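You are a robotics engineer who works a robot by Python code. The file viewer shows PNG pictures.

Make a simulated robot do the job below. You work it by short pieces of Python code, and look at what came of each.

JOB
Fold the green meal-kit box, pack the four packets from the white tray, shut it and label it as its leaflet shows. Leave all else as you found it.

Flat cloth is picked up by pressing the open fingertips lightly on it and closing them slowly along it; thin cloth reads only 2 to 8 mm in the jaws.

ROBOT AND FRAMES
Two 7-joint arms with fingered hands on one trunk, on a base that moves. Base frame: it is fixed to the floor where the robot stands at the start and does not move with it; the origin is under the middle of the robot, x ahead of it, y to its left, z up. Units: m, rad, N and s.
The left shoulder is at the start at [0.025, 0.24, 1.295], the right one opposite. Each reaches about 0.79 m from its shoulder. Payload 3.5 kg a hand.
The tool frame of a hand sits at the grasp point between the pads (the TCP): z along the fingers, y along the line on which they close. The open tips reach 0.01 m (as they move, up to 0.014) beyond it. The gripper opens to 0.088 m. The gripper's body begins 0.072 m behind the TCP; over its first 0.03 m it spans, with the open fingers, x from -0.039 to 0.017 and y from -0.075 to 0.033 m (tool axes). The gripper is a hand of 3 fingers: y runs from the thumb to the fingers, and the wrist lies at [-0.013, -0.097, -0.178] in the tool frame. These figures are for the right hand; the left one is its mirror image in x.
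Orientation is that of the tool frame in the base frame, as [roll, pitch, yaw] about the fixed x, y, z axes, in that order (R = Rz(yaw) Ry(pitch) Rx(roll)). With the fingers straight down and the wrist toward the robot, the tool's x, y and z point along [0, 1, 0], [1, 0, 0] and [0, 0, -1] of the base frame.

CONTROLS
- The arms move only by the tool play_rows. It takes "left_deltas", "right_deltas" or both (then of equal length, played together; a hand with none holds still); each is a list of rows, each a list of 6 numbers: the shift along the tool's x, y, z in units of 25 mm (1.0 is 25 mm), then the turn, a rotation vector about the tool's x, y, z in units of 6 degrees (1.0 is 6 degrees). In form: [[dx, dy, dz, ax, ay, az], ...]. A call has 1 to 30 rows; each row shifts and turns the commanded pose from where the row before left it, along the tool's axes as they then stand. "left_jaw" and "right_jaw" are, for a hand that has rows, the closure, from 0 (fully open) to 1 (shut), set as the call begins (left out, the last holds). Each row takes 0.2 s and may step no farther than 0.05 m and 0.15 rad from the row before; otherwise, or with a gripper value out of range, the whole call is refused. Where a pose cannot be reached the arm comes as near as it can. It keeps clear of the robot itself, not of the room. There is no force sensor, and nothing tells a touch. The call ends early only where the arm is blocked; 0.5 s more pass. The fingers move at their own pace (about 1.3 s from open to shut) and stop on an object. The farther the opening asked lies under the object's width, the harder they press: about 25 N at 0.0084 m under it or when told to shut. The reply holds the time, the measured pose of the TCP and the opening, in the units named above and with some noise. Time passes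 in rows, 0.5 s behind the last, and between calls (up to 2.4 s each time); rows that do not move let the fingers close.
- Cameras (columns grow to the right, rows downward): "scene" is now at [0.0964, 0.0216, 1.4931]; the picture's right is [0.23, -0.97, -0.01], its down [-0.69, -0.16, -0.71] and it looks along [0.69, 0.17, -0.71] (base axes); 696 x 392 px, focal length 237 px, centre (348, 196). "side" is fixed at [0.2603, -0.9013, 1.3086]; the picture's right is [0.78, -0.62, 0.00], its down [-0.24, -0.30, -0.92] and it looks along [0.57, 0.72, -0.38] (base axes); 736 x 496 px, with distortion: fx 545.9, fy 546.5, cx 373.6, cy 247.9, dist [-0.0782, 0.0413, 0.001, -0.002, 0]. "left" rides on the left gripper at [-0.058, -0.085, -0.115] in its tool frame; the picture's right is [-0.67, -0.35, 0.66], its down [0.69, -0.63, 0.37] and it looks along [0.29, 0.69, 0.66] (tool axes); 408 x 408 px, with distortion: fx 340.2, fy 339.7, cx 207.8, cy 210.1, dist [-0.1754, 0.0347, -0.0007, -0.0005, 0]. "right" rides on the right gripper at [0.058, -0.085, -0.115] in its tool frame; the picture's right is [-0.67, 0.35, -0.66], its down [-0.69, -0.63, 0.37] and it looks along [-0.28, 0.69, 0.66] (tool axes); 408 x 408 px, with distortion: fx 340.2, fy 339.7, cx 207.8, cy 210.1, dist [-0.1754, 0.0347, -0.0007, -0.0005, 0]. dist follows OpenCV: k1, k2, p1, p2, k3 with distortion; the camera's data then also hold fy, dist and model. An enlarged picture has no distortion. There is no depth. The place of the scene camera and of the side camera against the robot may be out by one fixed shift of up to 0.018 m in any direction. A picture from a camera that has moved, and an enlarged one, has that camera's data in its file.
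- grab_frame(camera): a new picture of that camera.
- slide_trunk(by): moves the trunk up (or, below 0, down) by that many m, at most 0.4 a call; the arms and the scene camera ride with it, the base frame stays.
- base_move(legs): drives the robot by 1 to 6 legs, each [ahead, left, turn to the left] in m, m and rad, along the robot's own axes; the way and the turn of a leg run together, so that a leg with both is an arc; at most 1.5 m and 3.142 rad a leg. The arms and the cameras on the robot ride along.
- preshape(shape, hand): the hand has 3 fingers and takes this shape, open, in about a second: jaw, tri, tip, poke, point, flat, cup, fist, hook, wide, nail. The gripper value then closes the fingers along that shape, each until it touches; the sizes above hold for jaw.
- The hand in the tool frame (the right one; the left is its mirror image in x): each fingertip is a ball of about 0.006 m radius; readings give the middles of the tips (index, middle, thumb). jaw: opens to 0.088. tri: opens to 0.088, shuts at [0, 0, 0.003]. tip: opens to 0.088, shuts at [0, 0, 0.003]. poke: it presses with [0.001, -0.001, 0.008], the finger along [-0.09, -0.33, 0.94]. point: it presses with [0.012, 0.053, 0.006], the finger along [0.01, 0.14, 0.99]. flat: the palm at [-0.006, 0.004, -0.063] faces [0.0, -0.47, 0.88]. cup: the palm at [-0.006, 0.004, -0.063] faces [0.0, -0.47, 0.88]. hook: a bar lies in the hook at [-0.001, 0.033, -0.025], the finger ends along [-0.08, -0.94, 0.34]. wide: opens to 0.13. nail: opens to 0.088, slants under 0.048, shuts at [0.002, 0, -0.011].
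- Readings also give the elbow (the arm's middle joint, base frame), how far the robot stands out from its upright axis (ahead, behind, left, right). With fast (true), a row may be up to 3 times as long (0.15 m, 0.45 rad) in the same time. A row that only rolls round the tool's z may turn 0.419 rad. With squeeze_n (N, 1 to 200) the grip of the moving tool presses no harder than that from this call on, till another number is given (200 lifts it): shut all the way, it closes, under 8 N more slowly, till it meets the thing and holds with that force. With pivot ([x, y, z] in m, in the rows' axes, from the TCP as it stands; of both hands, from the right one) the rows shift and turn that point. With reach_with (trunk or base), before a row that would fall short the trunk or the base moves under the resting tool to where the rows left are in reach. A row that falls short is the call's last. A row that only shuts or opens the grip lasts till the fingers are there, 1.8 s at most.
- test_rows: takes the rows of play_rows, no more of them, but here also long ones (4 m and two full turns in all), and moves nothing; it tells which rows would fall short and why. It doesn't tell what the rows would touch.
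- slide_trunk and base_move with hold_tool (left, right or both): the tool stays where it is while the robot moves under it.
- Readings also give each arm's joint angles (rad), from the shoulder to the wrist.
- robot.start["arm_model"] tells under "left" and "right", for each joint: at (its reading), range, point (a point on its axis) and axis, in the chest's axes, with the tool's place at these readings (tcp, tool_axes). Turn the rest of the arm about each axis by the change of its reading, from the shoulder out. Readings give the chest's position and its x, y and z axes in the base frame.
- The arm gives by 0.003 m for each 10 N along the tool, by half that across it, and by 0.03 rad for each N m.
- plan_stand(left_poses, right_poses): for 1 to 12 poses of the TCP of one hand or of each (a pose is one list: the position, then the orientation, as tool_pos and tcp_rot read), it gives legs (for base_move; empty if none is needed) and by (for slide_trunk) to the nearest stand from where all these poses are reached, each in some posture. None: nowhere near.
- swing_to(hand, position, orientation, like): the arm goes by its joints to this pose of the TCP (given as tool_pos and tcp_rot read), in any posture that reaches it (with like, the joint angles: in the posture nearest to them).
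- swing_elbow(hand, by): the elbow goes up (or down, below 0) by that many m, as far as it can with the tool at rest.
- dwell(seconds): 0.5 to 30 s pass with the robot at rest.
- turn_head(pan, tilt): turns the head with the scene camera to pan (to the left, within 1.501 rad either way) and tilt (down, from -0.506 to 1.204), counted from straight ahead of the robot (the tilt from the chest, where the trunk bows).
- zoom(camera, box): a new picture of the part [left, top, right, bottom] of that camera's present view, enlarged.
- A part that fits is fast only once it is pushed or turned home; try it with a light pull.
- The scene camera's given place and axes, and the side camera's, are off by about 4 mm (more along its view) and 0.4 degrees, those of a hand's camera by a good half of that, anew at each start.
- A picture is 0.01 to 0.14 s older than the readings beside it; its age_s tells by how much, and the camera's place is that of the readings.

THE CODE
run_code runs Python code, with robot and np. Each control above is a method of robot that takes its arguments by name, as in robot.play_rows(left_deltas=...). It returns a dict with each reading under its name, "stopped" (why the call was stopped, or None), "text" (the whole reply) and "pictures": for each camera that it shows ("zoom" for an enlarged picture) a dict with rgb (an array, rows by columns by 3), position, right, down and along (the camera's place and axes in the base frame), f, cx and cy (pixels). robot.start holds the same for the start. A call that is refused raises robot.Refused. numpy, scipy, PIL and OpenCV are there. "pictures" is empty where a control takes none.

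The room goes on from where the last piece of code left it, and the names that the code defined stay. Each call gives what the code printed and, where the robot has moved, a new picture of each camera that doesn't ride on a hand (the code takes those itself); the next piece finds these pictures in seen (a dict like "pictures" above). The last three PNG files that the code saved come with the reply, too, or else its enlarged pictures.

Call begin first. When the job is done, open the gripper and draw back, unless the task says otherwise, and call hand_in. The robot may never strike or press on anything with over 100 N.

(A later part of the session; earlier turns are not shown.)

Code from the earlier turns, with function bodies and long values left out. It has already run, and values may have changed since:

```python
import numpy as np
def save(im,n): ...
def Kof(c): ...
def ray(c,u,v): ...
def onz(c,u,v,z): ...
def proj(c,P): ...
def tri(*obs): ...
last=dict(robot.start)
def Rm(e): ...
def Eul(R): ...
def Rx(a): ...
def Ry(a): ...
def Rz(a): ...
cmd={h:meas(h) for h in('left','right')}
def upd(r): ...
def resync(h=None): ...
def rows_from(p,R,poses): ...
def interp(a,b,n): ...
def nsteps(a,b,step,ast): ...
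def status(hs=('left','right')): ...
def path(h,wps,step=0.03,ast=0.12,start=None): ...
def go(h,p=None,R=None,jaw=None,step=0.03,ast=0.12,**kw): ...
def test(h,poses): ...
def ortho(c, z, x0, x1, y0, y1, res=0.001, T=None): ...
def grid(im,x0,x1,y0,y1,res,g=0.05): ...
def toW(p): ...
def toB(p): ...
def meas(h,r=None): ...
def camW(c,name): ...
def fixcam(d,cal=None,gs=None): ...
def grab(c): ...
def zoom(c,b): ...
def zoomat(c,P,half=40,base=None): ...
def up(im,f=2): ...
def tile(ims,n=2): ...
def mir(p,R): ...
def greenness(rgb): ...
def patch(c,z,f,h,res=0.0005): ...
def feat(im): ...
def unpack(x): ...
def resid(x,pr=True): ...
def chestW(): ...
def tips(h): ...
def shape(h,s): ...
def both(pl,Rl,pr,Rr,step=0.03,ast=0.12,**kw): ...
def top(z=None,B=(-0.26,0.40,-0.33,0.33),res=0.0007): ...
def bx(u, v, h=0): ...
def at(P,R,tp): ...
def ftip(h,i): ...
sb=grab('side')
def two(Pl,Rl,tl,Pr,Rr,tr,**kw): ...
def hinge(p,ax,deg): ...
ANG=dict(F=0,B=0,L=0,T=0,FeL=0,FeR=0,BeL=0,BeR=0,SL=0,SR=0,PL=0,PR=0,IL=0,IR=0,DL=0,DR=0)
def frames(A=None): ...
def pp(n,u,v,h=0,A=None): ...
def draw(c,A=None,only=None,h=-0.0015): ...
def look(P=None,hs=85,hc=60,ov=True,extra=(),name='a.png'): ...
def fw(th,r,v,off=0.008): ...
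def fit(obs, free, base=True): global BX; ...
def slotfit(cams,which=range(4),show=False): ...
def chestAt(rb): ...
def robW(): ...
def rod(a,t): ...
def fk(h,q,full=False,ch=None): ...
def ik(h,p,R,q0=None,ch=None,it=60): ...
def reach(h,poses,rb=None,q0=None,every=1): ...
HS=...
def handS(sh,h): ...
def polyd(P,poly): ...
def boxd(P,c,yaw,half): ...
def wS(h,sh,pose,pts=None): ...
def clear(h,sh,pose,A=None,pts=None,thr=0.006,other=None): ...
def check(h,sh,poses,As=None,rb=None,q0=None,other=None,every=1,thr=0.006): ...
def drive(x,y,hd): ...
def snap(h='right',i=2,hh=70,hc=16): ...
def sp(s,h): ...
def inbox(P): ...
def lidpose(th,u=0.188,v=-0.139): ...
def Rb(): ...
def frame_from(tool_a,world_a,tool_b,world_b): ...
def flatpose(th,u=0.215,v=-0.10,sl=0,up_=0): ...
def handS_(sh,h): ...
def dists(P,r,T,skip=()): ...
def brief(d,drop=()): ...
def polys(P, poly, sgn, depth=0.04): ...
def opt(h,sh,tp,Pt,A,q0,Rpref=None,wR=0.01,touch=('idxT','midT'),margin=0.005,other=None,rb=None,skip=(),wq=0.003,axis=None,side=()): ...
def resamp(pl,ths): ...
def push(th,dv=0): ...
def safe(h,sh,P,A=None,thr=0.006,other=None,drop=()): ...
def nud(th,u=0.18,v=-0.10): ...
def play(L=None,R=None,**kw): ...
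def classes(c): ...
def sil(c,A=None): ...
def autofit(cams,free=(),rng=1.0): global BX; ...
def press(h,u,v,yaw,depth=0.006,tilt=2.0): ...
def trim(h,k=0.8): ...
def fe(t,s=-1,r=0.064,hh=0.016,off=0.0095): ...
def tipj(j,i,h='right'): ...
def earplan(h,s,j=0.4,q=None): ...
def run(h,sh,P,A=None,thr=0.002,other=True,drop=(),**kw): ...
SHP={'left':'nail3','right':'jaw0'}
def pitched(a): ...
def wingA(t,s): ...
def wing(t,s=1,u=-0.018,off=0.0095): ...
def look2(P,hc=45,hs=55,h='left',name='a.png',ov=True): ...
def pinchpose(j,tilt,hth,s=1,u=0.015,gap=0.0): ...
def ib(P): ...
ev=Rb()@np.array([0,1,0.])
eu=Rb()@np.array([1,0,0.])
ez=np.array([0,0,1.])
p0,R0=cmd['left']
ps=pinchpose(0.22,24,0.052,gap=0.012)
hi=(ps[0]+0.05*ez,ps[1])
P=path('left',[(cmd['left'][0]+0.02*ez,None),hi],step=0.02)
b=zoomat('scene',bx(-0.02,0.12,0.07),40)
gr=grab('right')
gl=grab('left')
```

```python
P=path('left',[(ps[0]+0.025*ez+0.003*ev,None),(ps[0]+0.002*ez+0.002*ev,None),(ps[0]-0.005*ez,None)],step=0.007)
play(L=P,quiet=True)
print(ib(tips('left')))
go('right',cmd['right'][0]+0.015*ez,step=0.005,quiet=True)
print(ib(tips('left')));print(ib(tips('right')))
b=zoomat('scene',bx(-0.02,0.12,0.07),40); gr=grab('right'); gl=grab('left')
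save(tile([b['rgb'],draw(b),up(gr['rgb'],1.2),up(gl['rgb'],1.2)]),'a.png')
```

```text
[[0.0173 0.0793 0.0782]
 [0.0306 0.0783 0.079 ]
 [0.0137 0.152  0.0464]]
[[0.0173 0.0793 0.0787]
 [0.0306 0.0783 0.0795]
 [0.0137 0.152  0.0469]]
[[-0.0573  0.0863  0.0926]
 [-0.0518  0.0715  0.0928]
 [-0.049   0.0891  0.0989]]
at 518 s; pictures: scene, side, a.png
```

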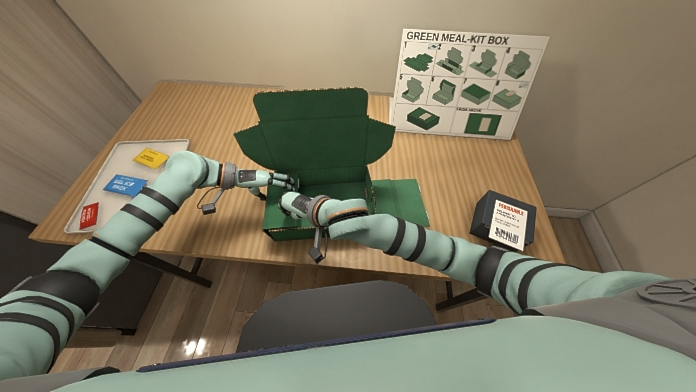

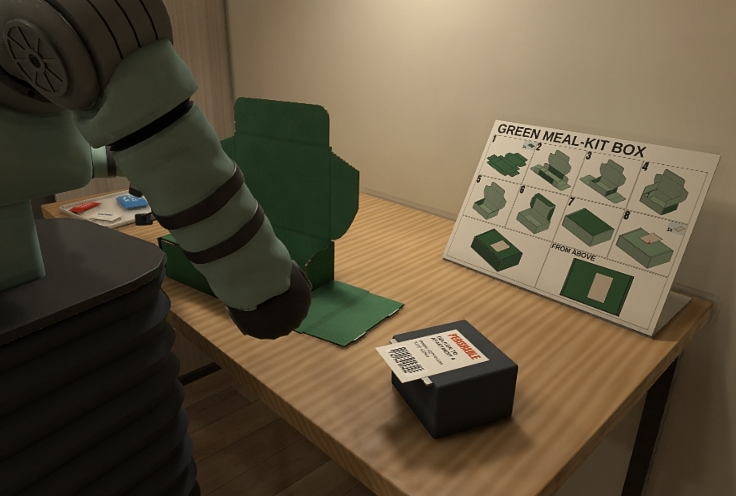

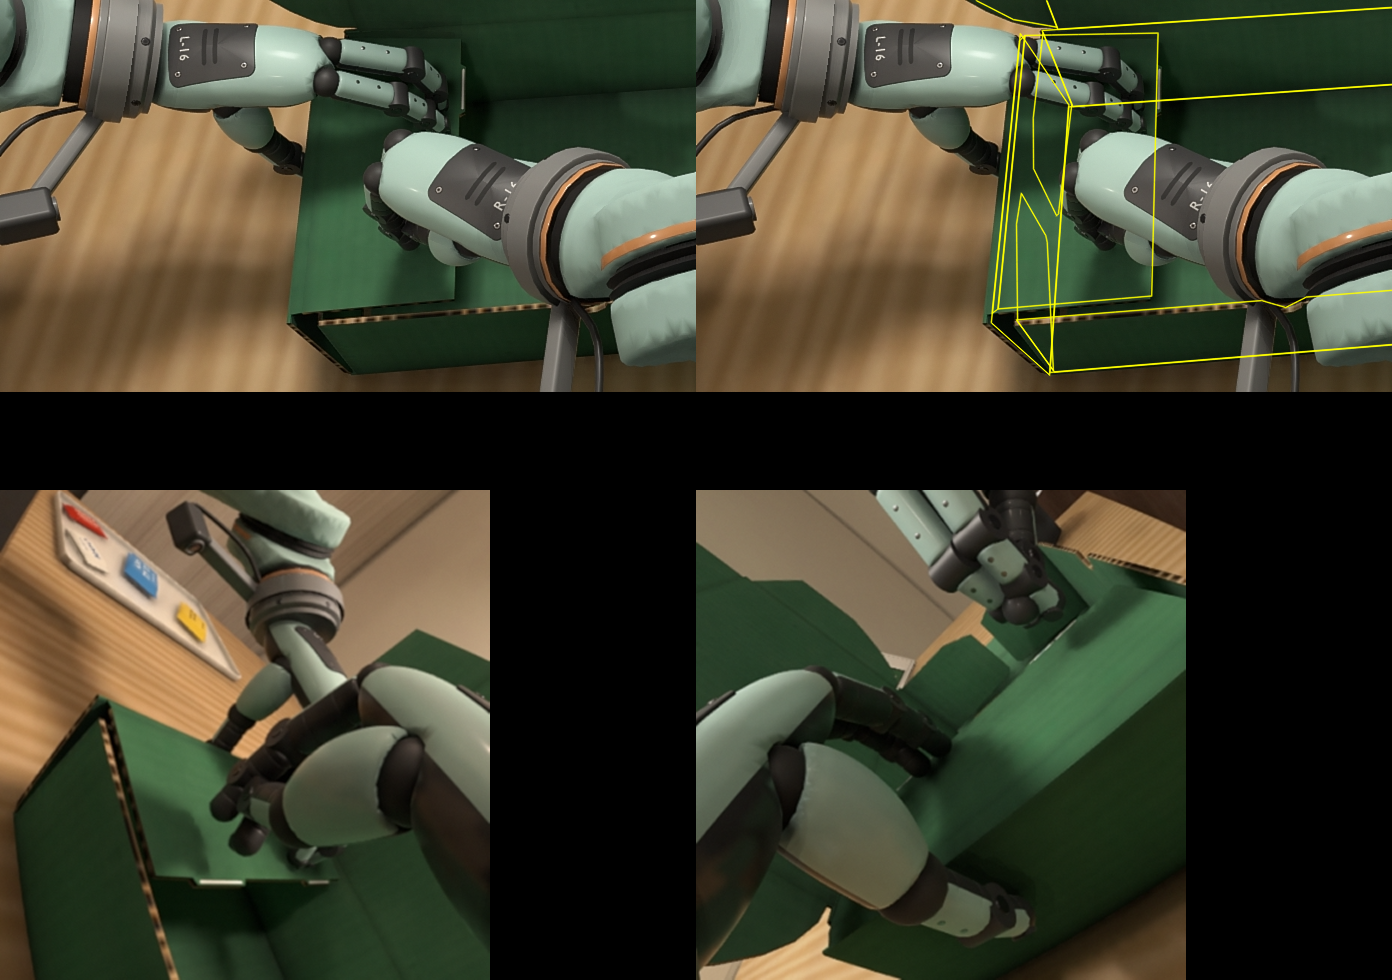

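```python
p0,R0=cmd['right']
P=path('right',[(p0+0.02*ez-0.02*ev,None),(p0+0.03*ez-0.10*ev+0.01*eu,None)],step=0.02)
run('right',1.0,P,quiet=True,rj=0.0); SHP['right']='jaw0'
def v4(P=None,hc=40,ov=True):
    b=zoomat('scene',bx(-0.0,0.11,0.05) if P is None else P,hc); gr=grab('right'); gl=grab('left')
    save(tile([b['rgb'],draw(b),up(gr['rgb'],1.3),up(gl['rgb'],1.3)]),'a.png'); return b,gr,gl
ps=pinchpose(0.22,22,0.047,gap=0.004)
go('left',*ps,step=0.004,ast=0.03,quiet=True)
print(ib(tips('left')))
ANG.update(SL=88,PL=48,IL=48)
_=v4()
```

```text
[[0.0189 0.0693 0.0762]
 [0.0326 0.0691 0.0748]
 [0.0162 0.145  0.0458]]
at 522 s; pictures: scene, side, a.png
```

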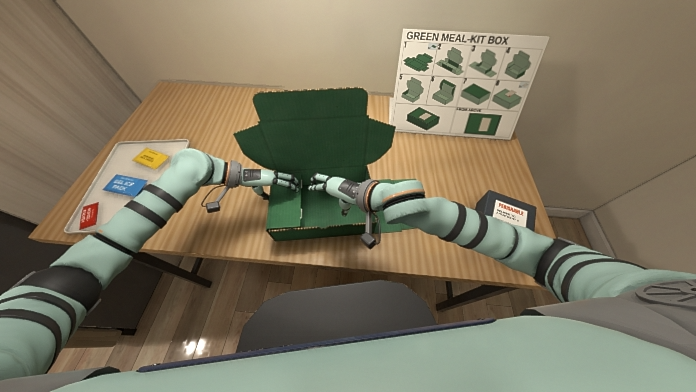

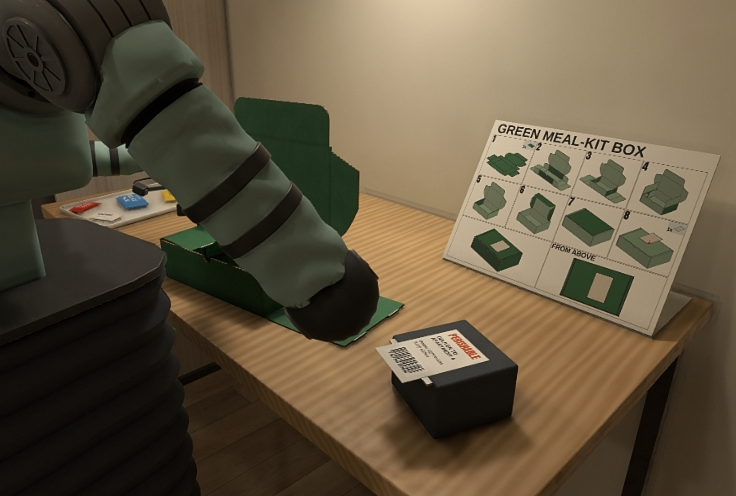

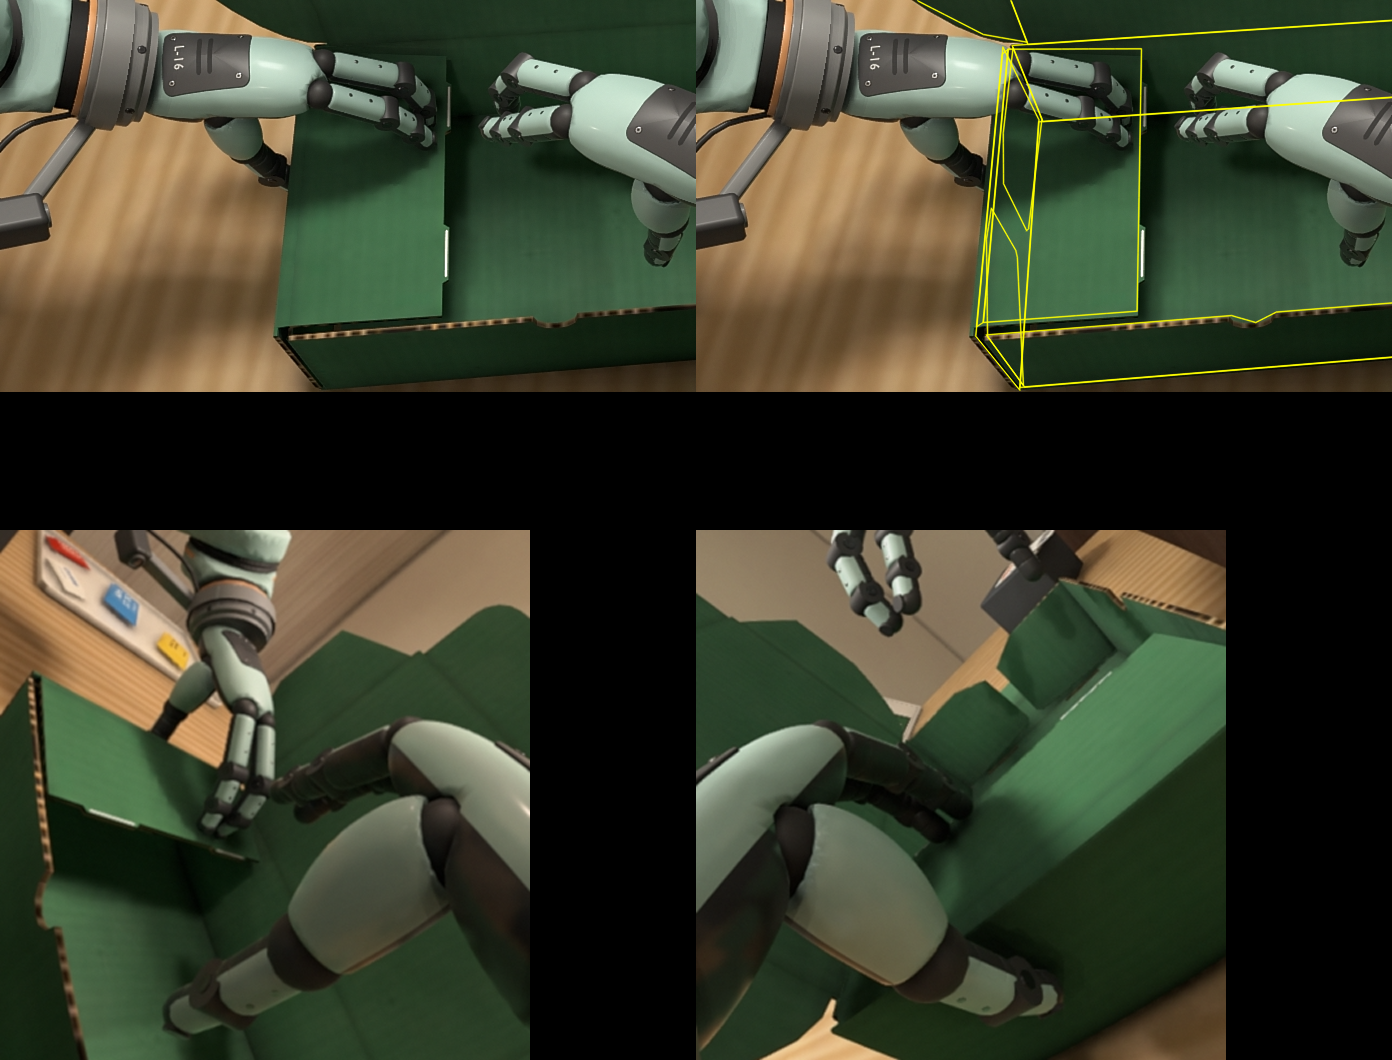

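```python
SEQ=np.array([(0.22,22,0.047),(0.24,15,0.047),(0.31,8,0.045),(0.5,3,0.04),(0.7,0,0.035),(0.88,0,0.03)])
def seqpose(x,s=1,gap=0.002,u=0.015):
    j,t,hh=[np.interp(x,np.arange(len(SEQ)),SEQ[:,k]) for k in range(3)]
    return j,pinchpose(j,t,hh,s=s,gap=gap,u=u)
jl=0.22
for x in [0.5,1.0,1.5,2.0,2.33,2.66,3.0]:
    j,ps=seqpose(x)
    jj=None
    if j-jl>=0.04: jj=j; jl=j
    else: ps=pinchpose(jl,*[np.interp(x,np.arange(len(SEQ)),SEQ[:,k]) for k in (1,2)],gap=0.002)
    go('left',*ps,step=0.006,ast=0.04,jaw=jj,quiet=True)
    print(x,round(jl,2),ib(tips('left')).tolist())
ANG.update(SL=90,PL=65,IL=65)
_=v4()
```

```text
0.5 0.22 [[0.0187, 0.0635, 0.0712], [0.0315, 0.0654, 0.0717], [0.0156, 0.1418, 0.0459]]
1.0 0.22 [[0.0205, 0.0632, 0.0667], [0.0343, 0.0644, 0.0665], [0.018, 0.141, 0.0465]]
1.5 0.28 [[0.0175, 0.0669, 0.0612], [0.0321, 0.0666, 0.0621], [0.0151, 0.1378, 0.0469]]
2.0 0.28 [[0.0179, 0.0665, 0.0545], [0.0329, 0.0677, 0.0542], [0.0169, 0.137, 0.0449]]
2.33 0.37 [[0.017, 0.0737, 0.0493], [0.0318, 0.074, 0.0507], [0.0158, 0.1374, 0.0435]]
2.66 0.44 [[0.0174, 0.0805, 0.046], [0.0326, 0.081, 0.0472], [0.016, 0.1392, 0.0428]]
3.0 0.5 [[0.0168, 0.0858, 0.0428], [0.0307, 0.0839, 0.0431], [0.0171, 0.1384, 0.0409]]
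at 531 s; pictures: scene, side, a.png
```

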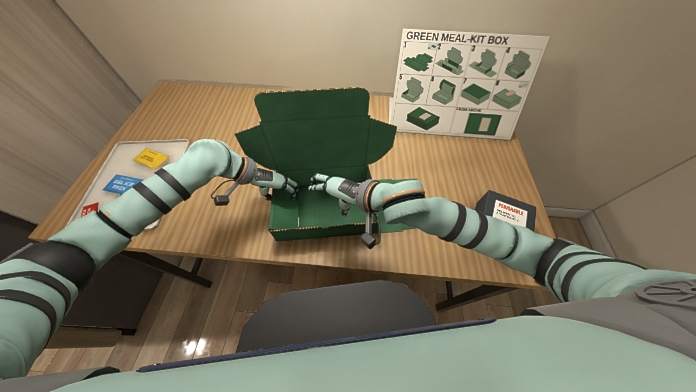

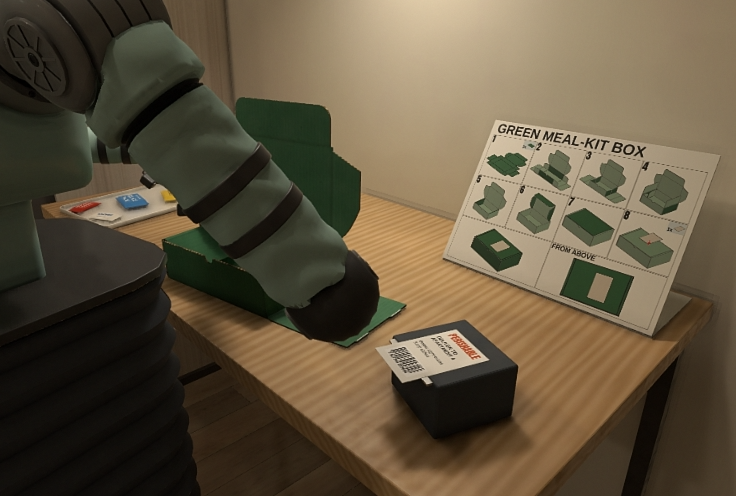

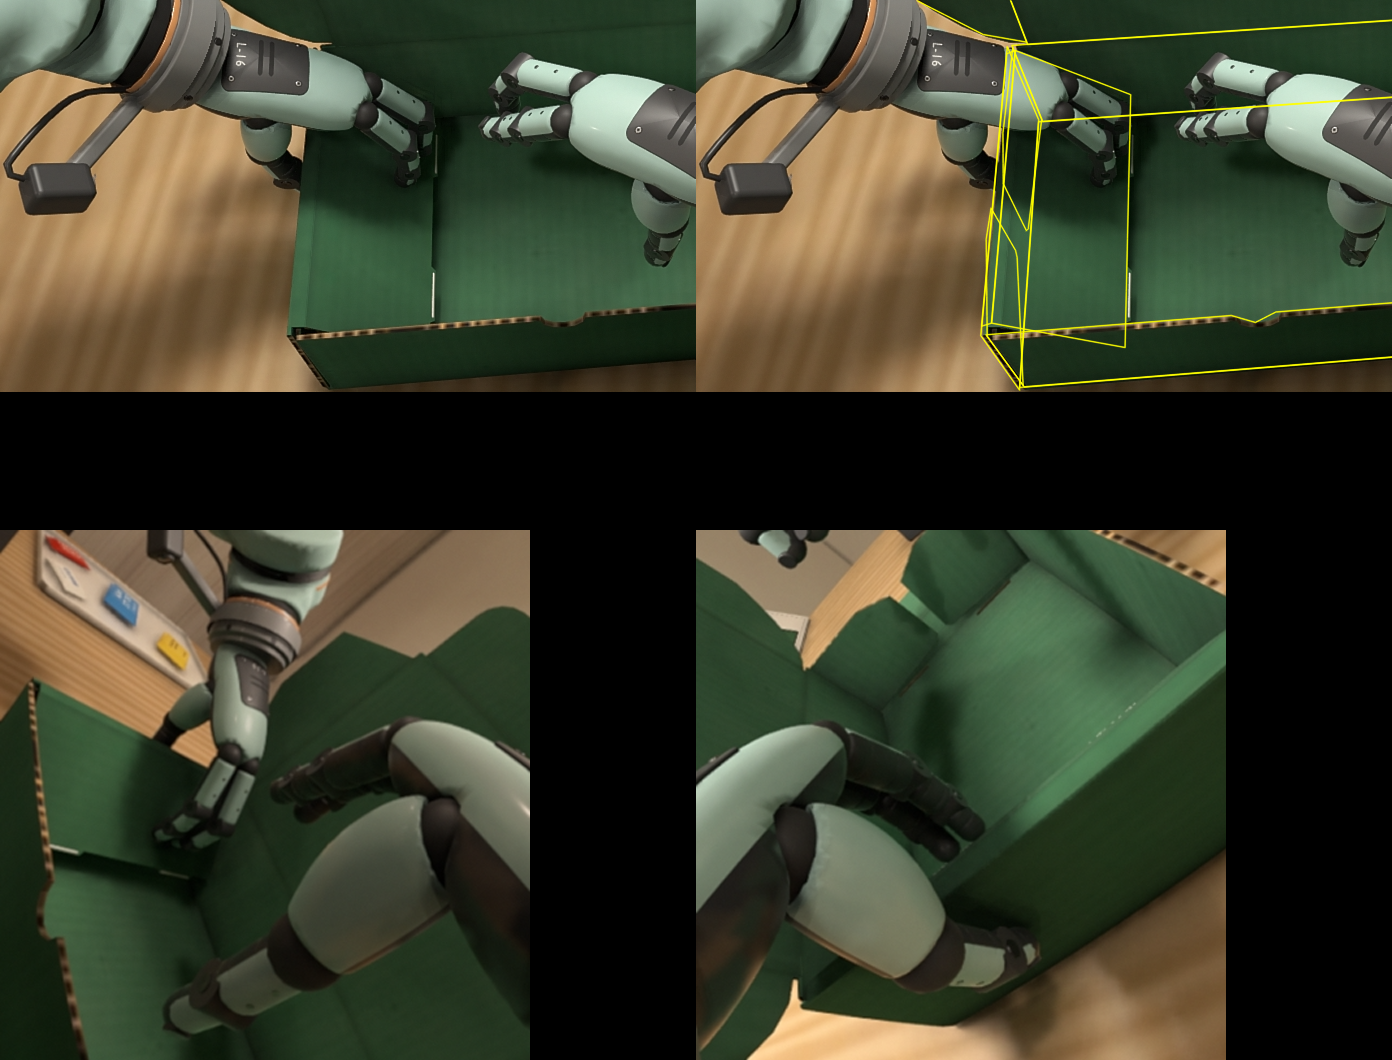

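```python
for x in [3.33,3.66,4.0,4.33,4.66,5.0]:
    j,ps=seqpose(x,gap=0.001)
    go('left',*ps,step=0.004,ast=0.04,jaw=j,quiet=True,squeeze_n=25)
    print(x,round(j,2),last['left_width'],ib(tips('left')).tolist())
ANG.update(SL=90,PL=88,IL=88)
_=v4()
```

```text
3.33 0.57 0.039 [[0.0162, 0.0886, 0.0395], [0.0314, 0.0885, 0.0391], [0.0165, 0.1378, 0.0382]]
3.66 0.63 0.0301 [[0.0148, 0.0976, 0.0386], [0.0296, 0.0965, 0.0386], [0.0165, 0.136, 0.0388]]
4.0 0.7 0.026 [[0.0143, 0.1041, 0.0372], [0.0286, 0.1036, 0.0366], [0.0169, 0.1349, 0.0389]]
4.33 0.76 0.0224 [[0.0135, 0.1043, 0.0353], [0.0269, 0.1044, 0.0359], [0.0151, 0.1352, 0.0361]]
4.66 0.82 0.0216 [[0.0145, 0.1074, 0.0362], [0.0273, 0.1066, 0.0352], [0.0164, 0.1368, 0.0371]]
5.0 0.88 0.0201 [[0.0136, 0.1114, 0.0341], [0.0272, 0.1101, 0.0346], [0.0162, 0.1398, 0.036]]
at 538 s; pictures: scene, side, a.png
```

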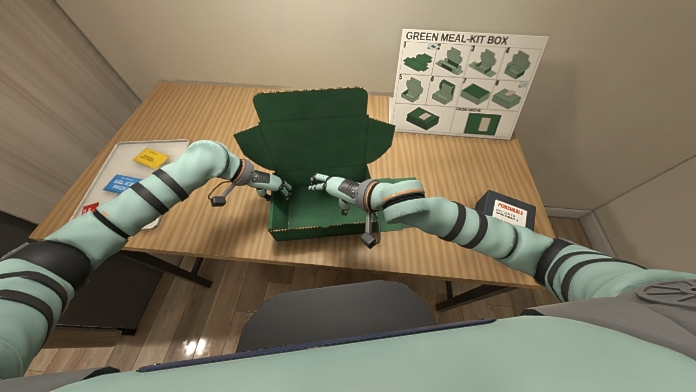

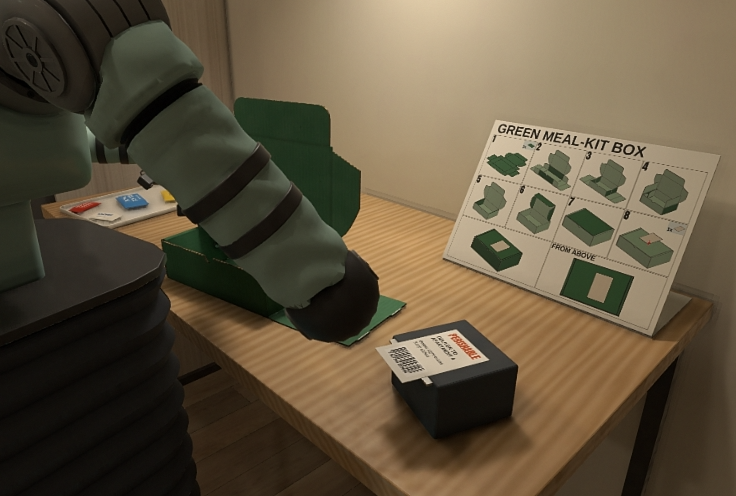

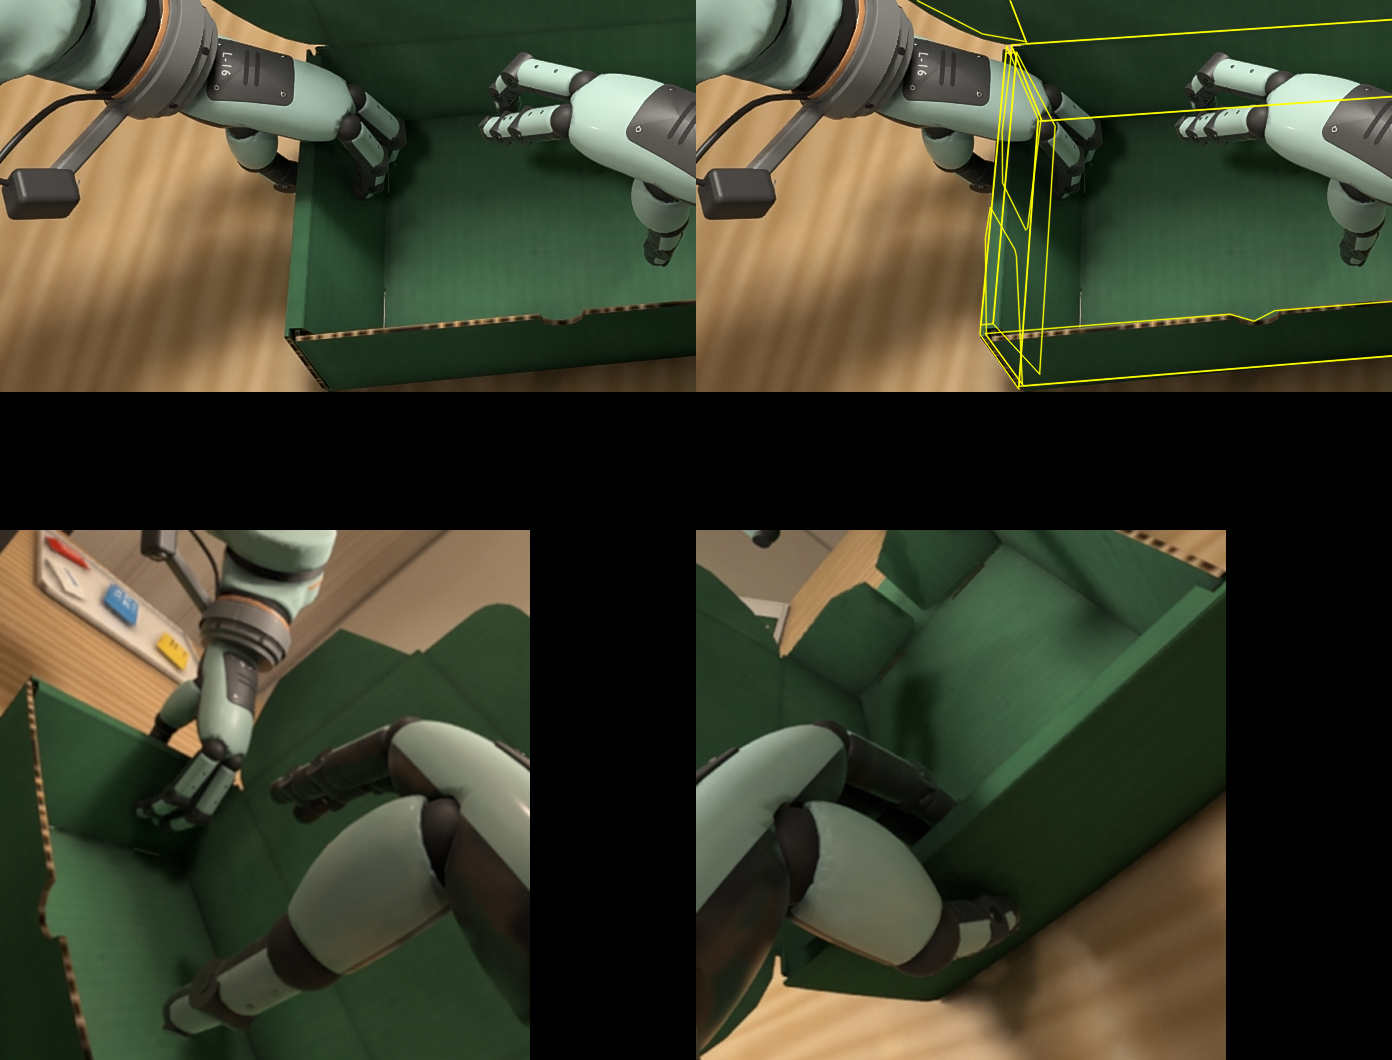

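```python
gr=grab('right')
z1=zoom('right',[0,90,200,290]); z2=zoomat('scene',bx(-0.05,0.12,0.04),22); z3=zoomat('side',bx(-0.05,0.12,0.05),35,sb)
save(tile([z1['rgb'],z2['rgb'],z3['rgb'],draw(z1)]),'a.png')
print(HS['jaw1']); status(('left',))
for A in [dict(PL=70,IL=93),dict(PL=85,IL=80)]:
    print(ib(pp('IL',0,0.2865,0,A)),ib(pp('IL',0,0.213,0,A)),clear('left',0.78,meas('left'),A,None,0.004))
```

```text
([(0.008, 0.025, -0.069), (0.007, 0.03, -0.029), (0.006, 0.017, -0.007), (0.005, 0.006, 0.003)], [(-0.012, 0.03, -0.067), (-0.011, 0.033, -0.026), (-0.01, 0.018, -0.005), (-0.009, 0.006, 0.003)], [(0.004, -0.026, -0.072), (0.002, -0.022, -0.041), (0, -0.012, -0.012), (0, -0.007, 0.003)])
left p [-0.0238  0.1586  0.8987] err mm [ 1.6 -3.2  4.4] rot err deg [-0.6 -0.1  0.3] w 0.0201 q [0.63, 0.74, -0.82, 1.538, 1.815, -1.237, -0.616]
[[-0.      0.1068  0.0043]] [[-0.      0.1283  0.0746]] {'thbT-BeL': 3, 'thbT-SL': 3, 'idxT-IL': -5, 'midT-IL': -6}
[[-0.      0.1089  0.0021]] [[-0.      0.128   0.0731]] {'thbT-BeL': 3, 'thbT-SL': 3, 'idxT-IL': -4, 'midT-IL': -5}
at 541 s; pictures: a.png
```

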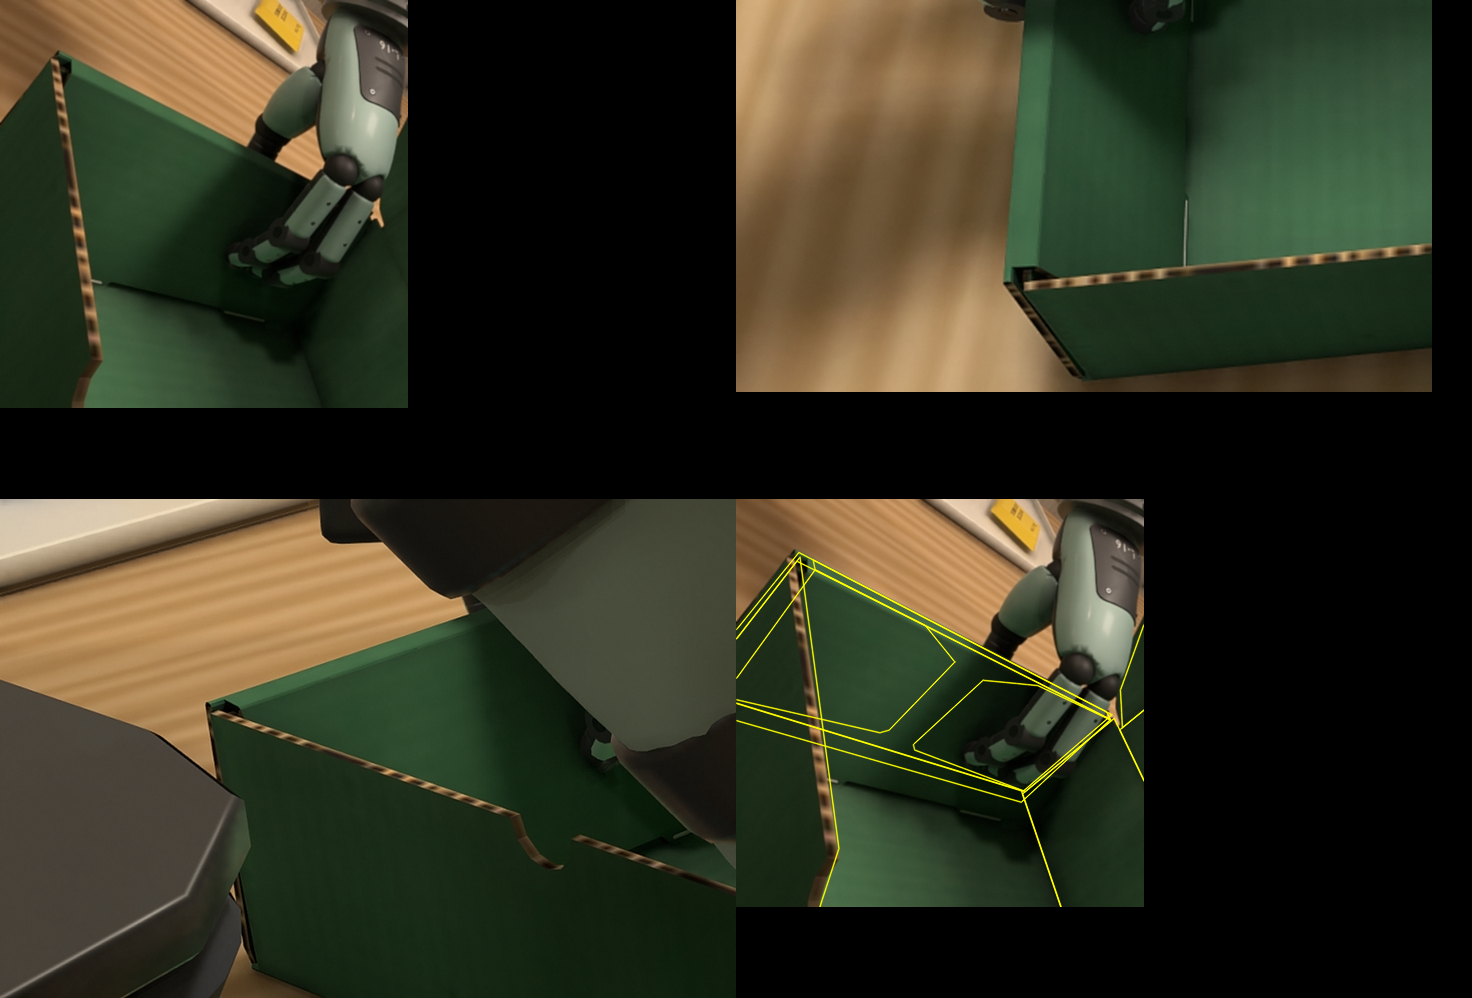

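```python
j=0.88
go('left',*pinchpose(0.88,0,0.035,gap=-0.001),step=0.003,quiet=True)
print(last['left_width'],ib(tips('left')).tolist()); status(('left',))
go('left',*pinchpose(0.88,5,0.035,gap=-0.001),step=0.003,ast=0.03,quiet=True,jaw=1.0)
print(last['left_width'],ib(tips('left')).tolist()); status(('left',))
z1=zoom('right',[0,90,200,290]); z2=zoomat('scene',bx(-0.02,0.12,0.04),28); z3=zoomat('side',bx(-0.05,0.12,0.05),35,sb)
save(tile([z1['rgb'],z2['rgb'],z3['rgb'],grab('left')['rgb']]),'a.png')
```

```text
0.0189 [[0.0138, 0.1118, 0.0364], [0.0281, 0.111, 0.0376], [0.016, 0.1402, 0.0375]]
left p [-0.0233  0.1582  0.9008] err mm [ 1.7 -1.7  1.5] rot err deg [-0.3  0.2  0.3] w 0.0189 q [0.634, 0.744, -0.824, 1.546, 1.812, -1.243, -0.602]
0.0188 [[0.0119, 0.1134, 0.0385], [0.0283, 0.1132, 0.0392], [0.0137, 0.1388, 0.0378]]
left p [-0.0243  0.159   0.9015] err mm [ 0.8 -1.2  1.2] rot err deg [0.  0.  0.5] w 0.0188 q [0.588, 0.745, -0.775, 1.534, 1.876, -1.213, -0.702]
at 546 s; pictures: scene, side, a.png
```

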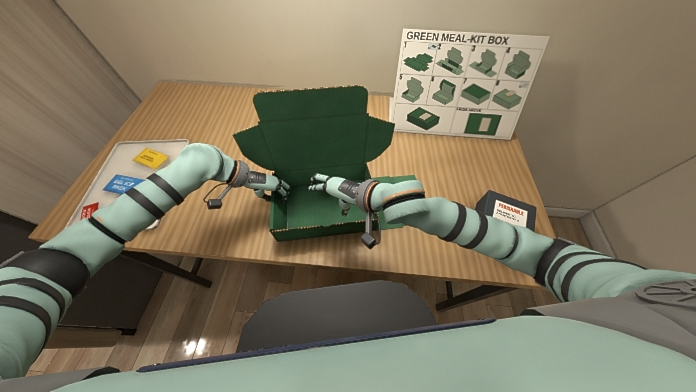

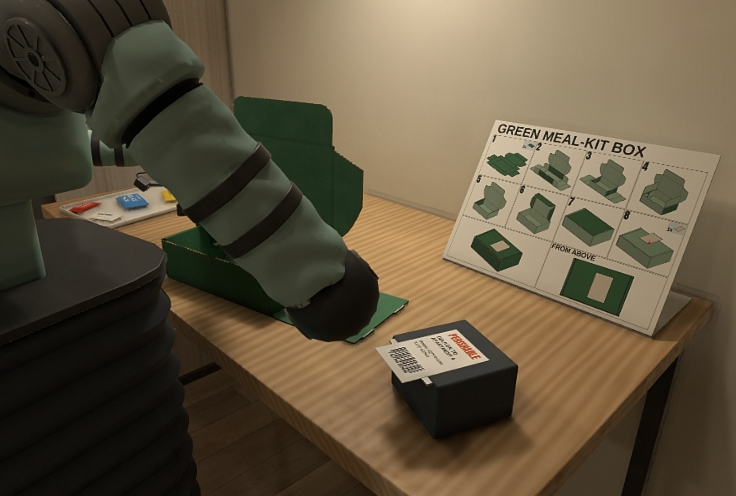

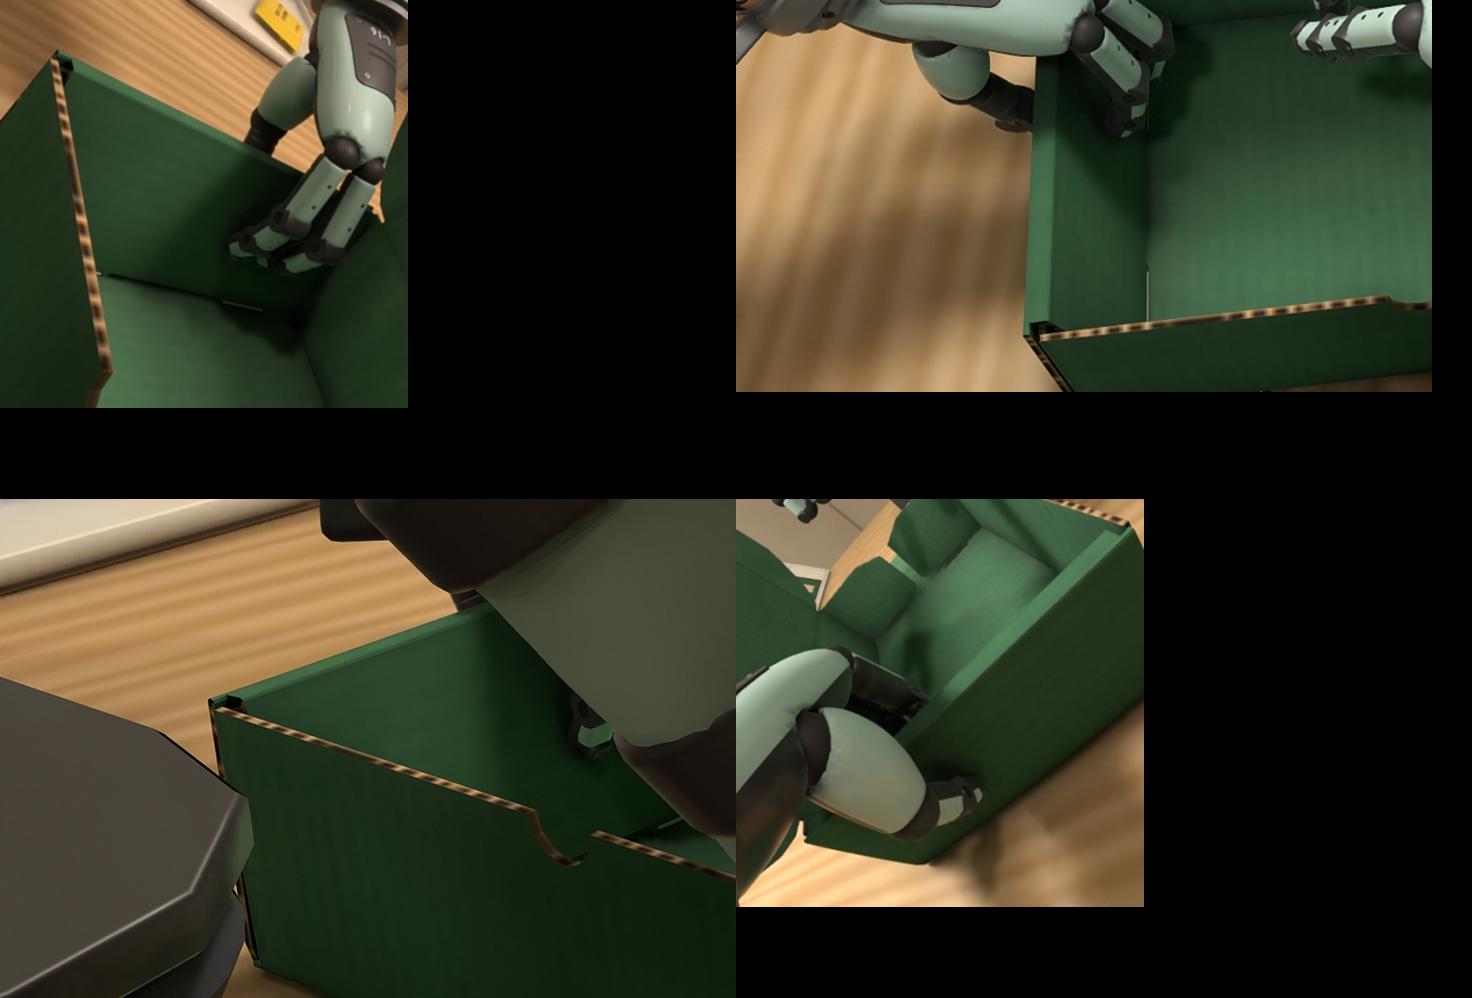

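```python
go('left',*pinchpose(0.88,0,0.035,gap=-0.001),step=0.003,ast=0.03,quiet=True)
go('left',jaw=0.66,quiet=True); robot.dwell(seconds=0.6); go('left',quiet=True)
print(last['left_width'],ib(tips('left')).tolist())
ps=pinchpose(0.88,0,0.018,gap=-0.001)
print(clear('left',0.7,ps,dict(PL=80,IL=80),None,0.006))
go('left',*ps,step=0.004,quiet=True)
print(last['left_width'],ib(tips('left')).tolist()); status(('left',))
def v5():
    z1=zoom('right',[0,90,200,290]); z2=zoomat('scene',bx(-0.02,0.12,0.04),28); z3=zoomat('side',bx(-0.05,0.12,0.05),35,sb)
    save(tile([z1['rgb'],z2['rgb'],z3['rgb'],grab('left')['rgb']]),'a.png'); return z1,z2,z3
_=v5()
```

```text
0.0318 [[0.0153, 0.1054, 0.0362], [0.0286, 0.1067, 0.0361], [0.0165, 0.1489, 0.0367]]
{'idx2-IL': -2, 'idxT-IL': -6, 'mid2-IL': 0, 'midT-IL': -6}
0.0318 [[0.0132, 0.1053, 0.0184], [0.0264, 0.1066, 0.0183], [0.0144, 0.1488, 0.0189]]
left p [-0.0252  0.1579  0.8828] err mm [-0.2 -2.   0.5] rot err deg [-0.2 -0.1  0.4] w 0.0318 q [0.614, 0.717, -0.829, 1.503, 1.787, -1.215, -0.649]
at 554 s; pictures: scene, side, a.png
```

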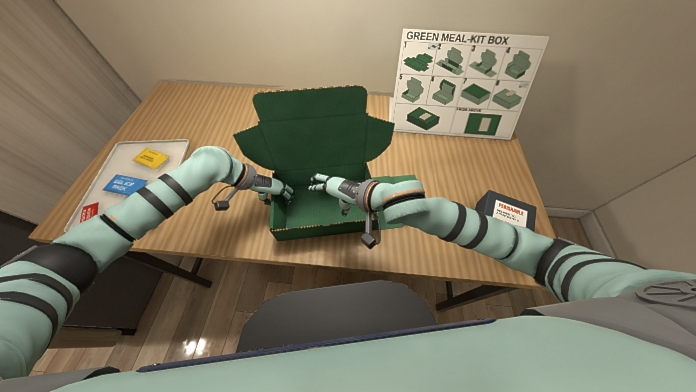

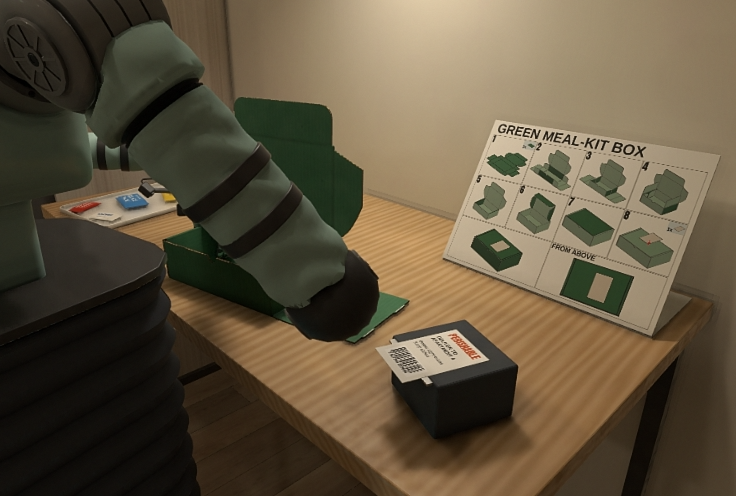

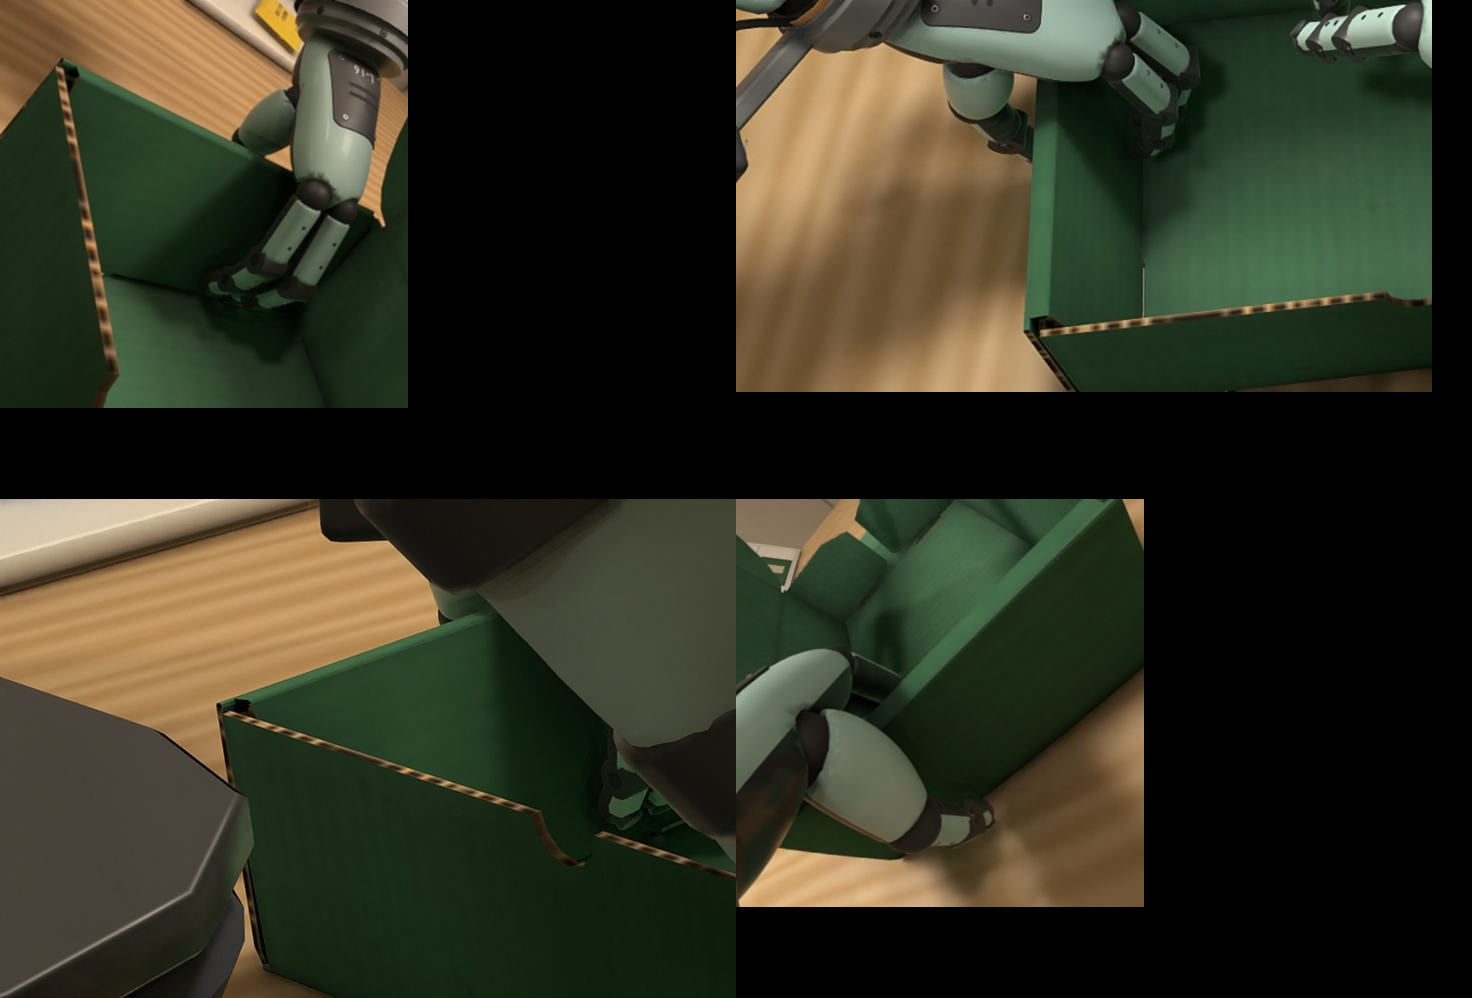

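```python
go('left',jaw=0.85,quiet=True,squeeze_n=200); print(last['left_width'],ib(tips('left')).tolist())
go('left',jaw=1.0,quiet=True); upd(robot.dwell(seconds=1.0))
print(last['left_width'],ib(tips('left')).tolist()); status(('left',))
_=v5()
```

```text
0.0242 [[0.012, 0.1109, 0.0192], [0.0264, 0.1119, 0.0187], [0.0138, 0.143, 0.0188]]
0.0095 [[0.0111, 0.1195, 0.019], [0.0257, 0.1186, 0.0189], [0.0147, 0.1346, 0.0197]]
left p [-0.0251  0.1578  0.8826] err mm [-0.  -2.1  0.3] rot err deg [-0.2 -0.1  0.4] w 0.0095 q [0.614, 0.717, -0.829, 1.503, 1.789, -1.216, -0.651]
at 559 s; pictures: scene, side, a.png
```

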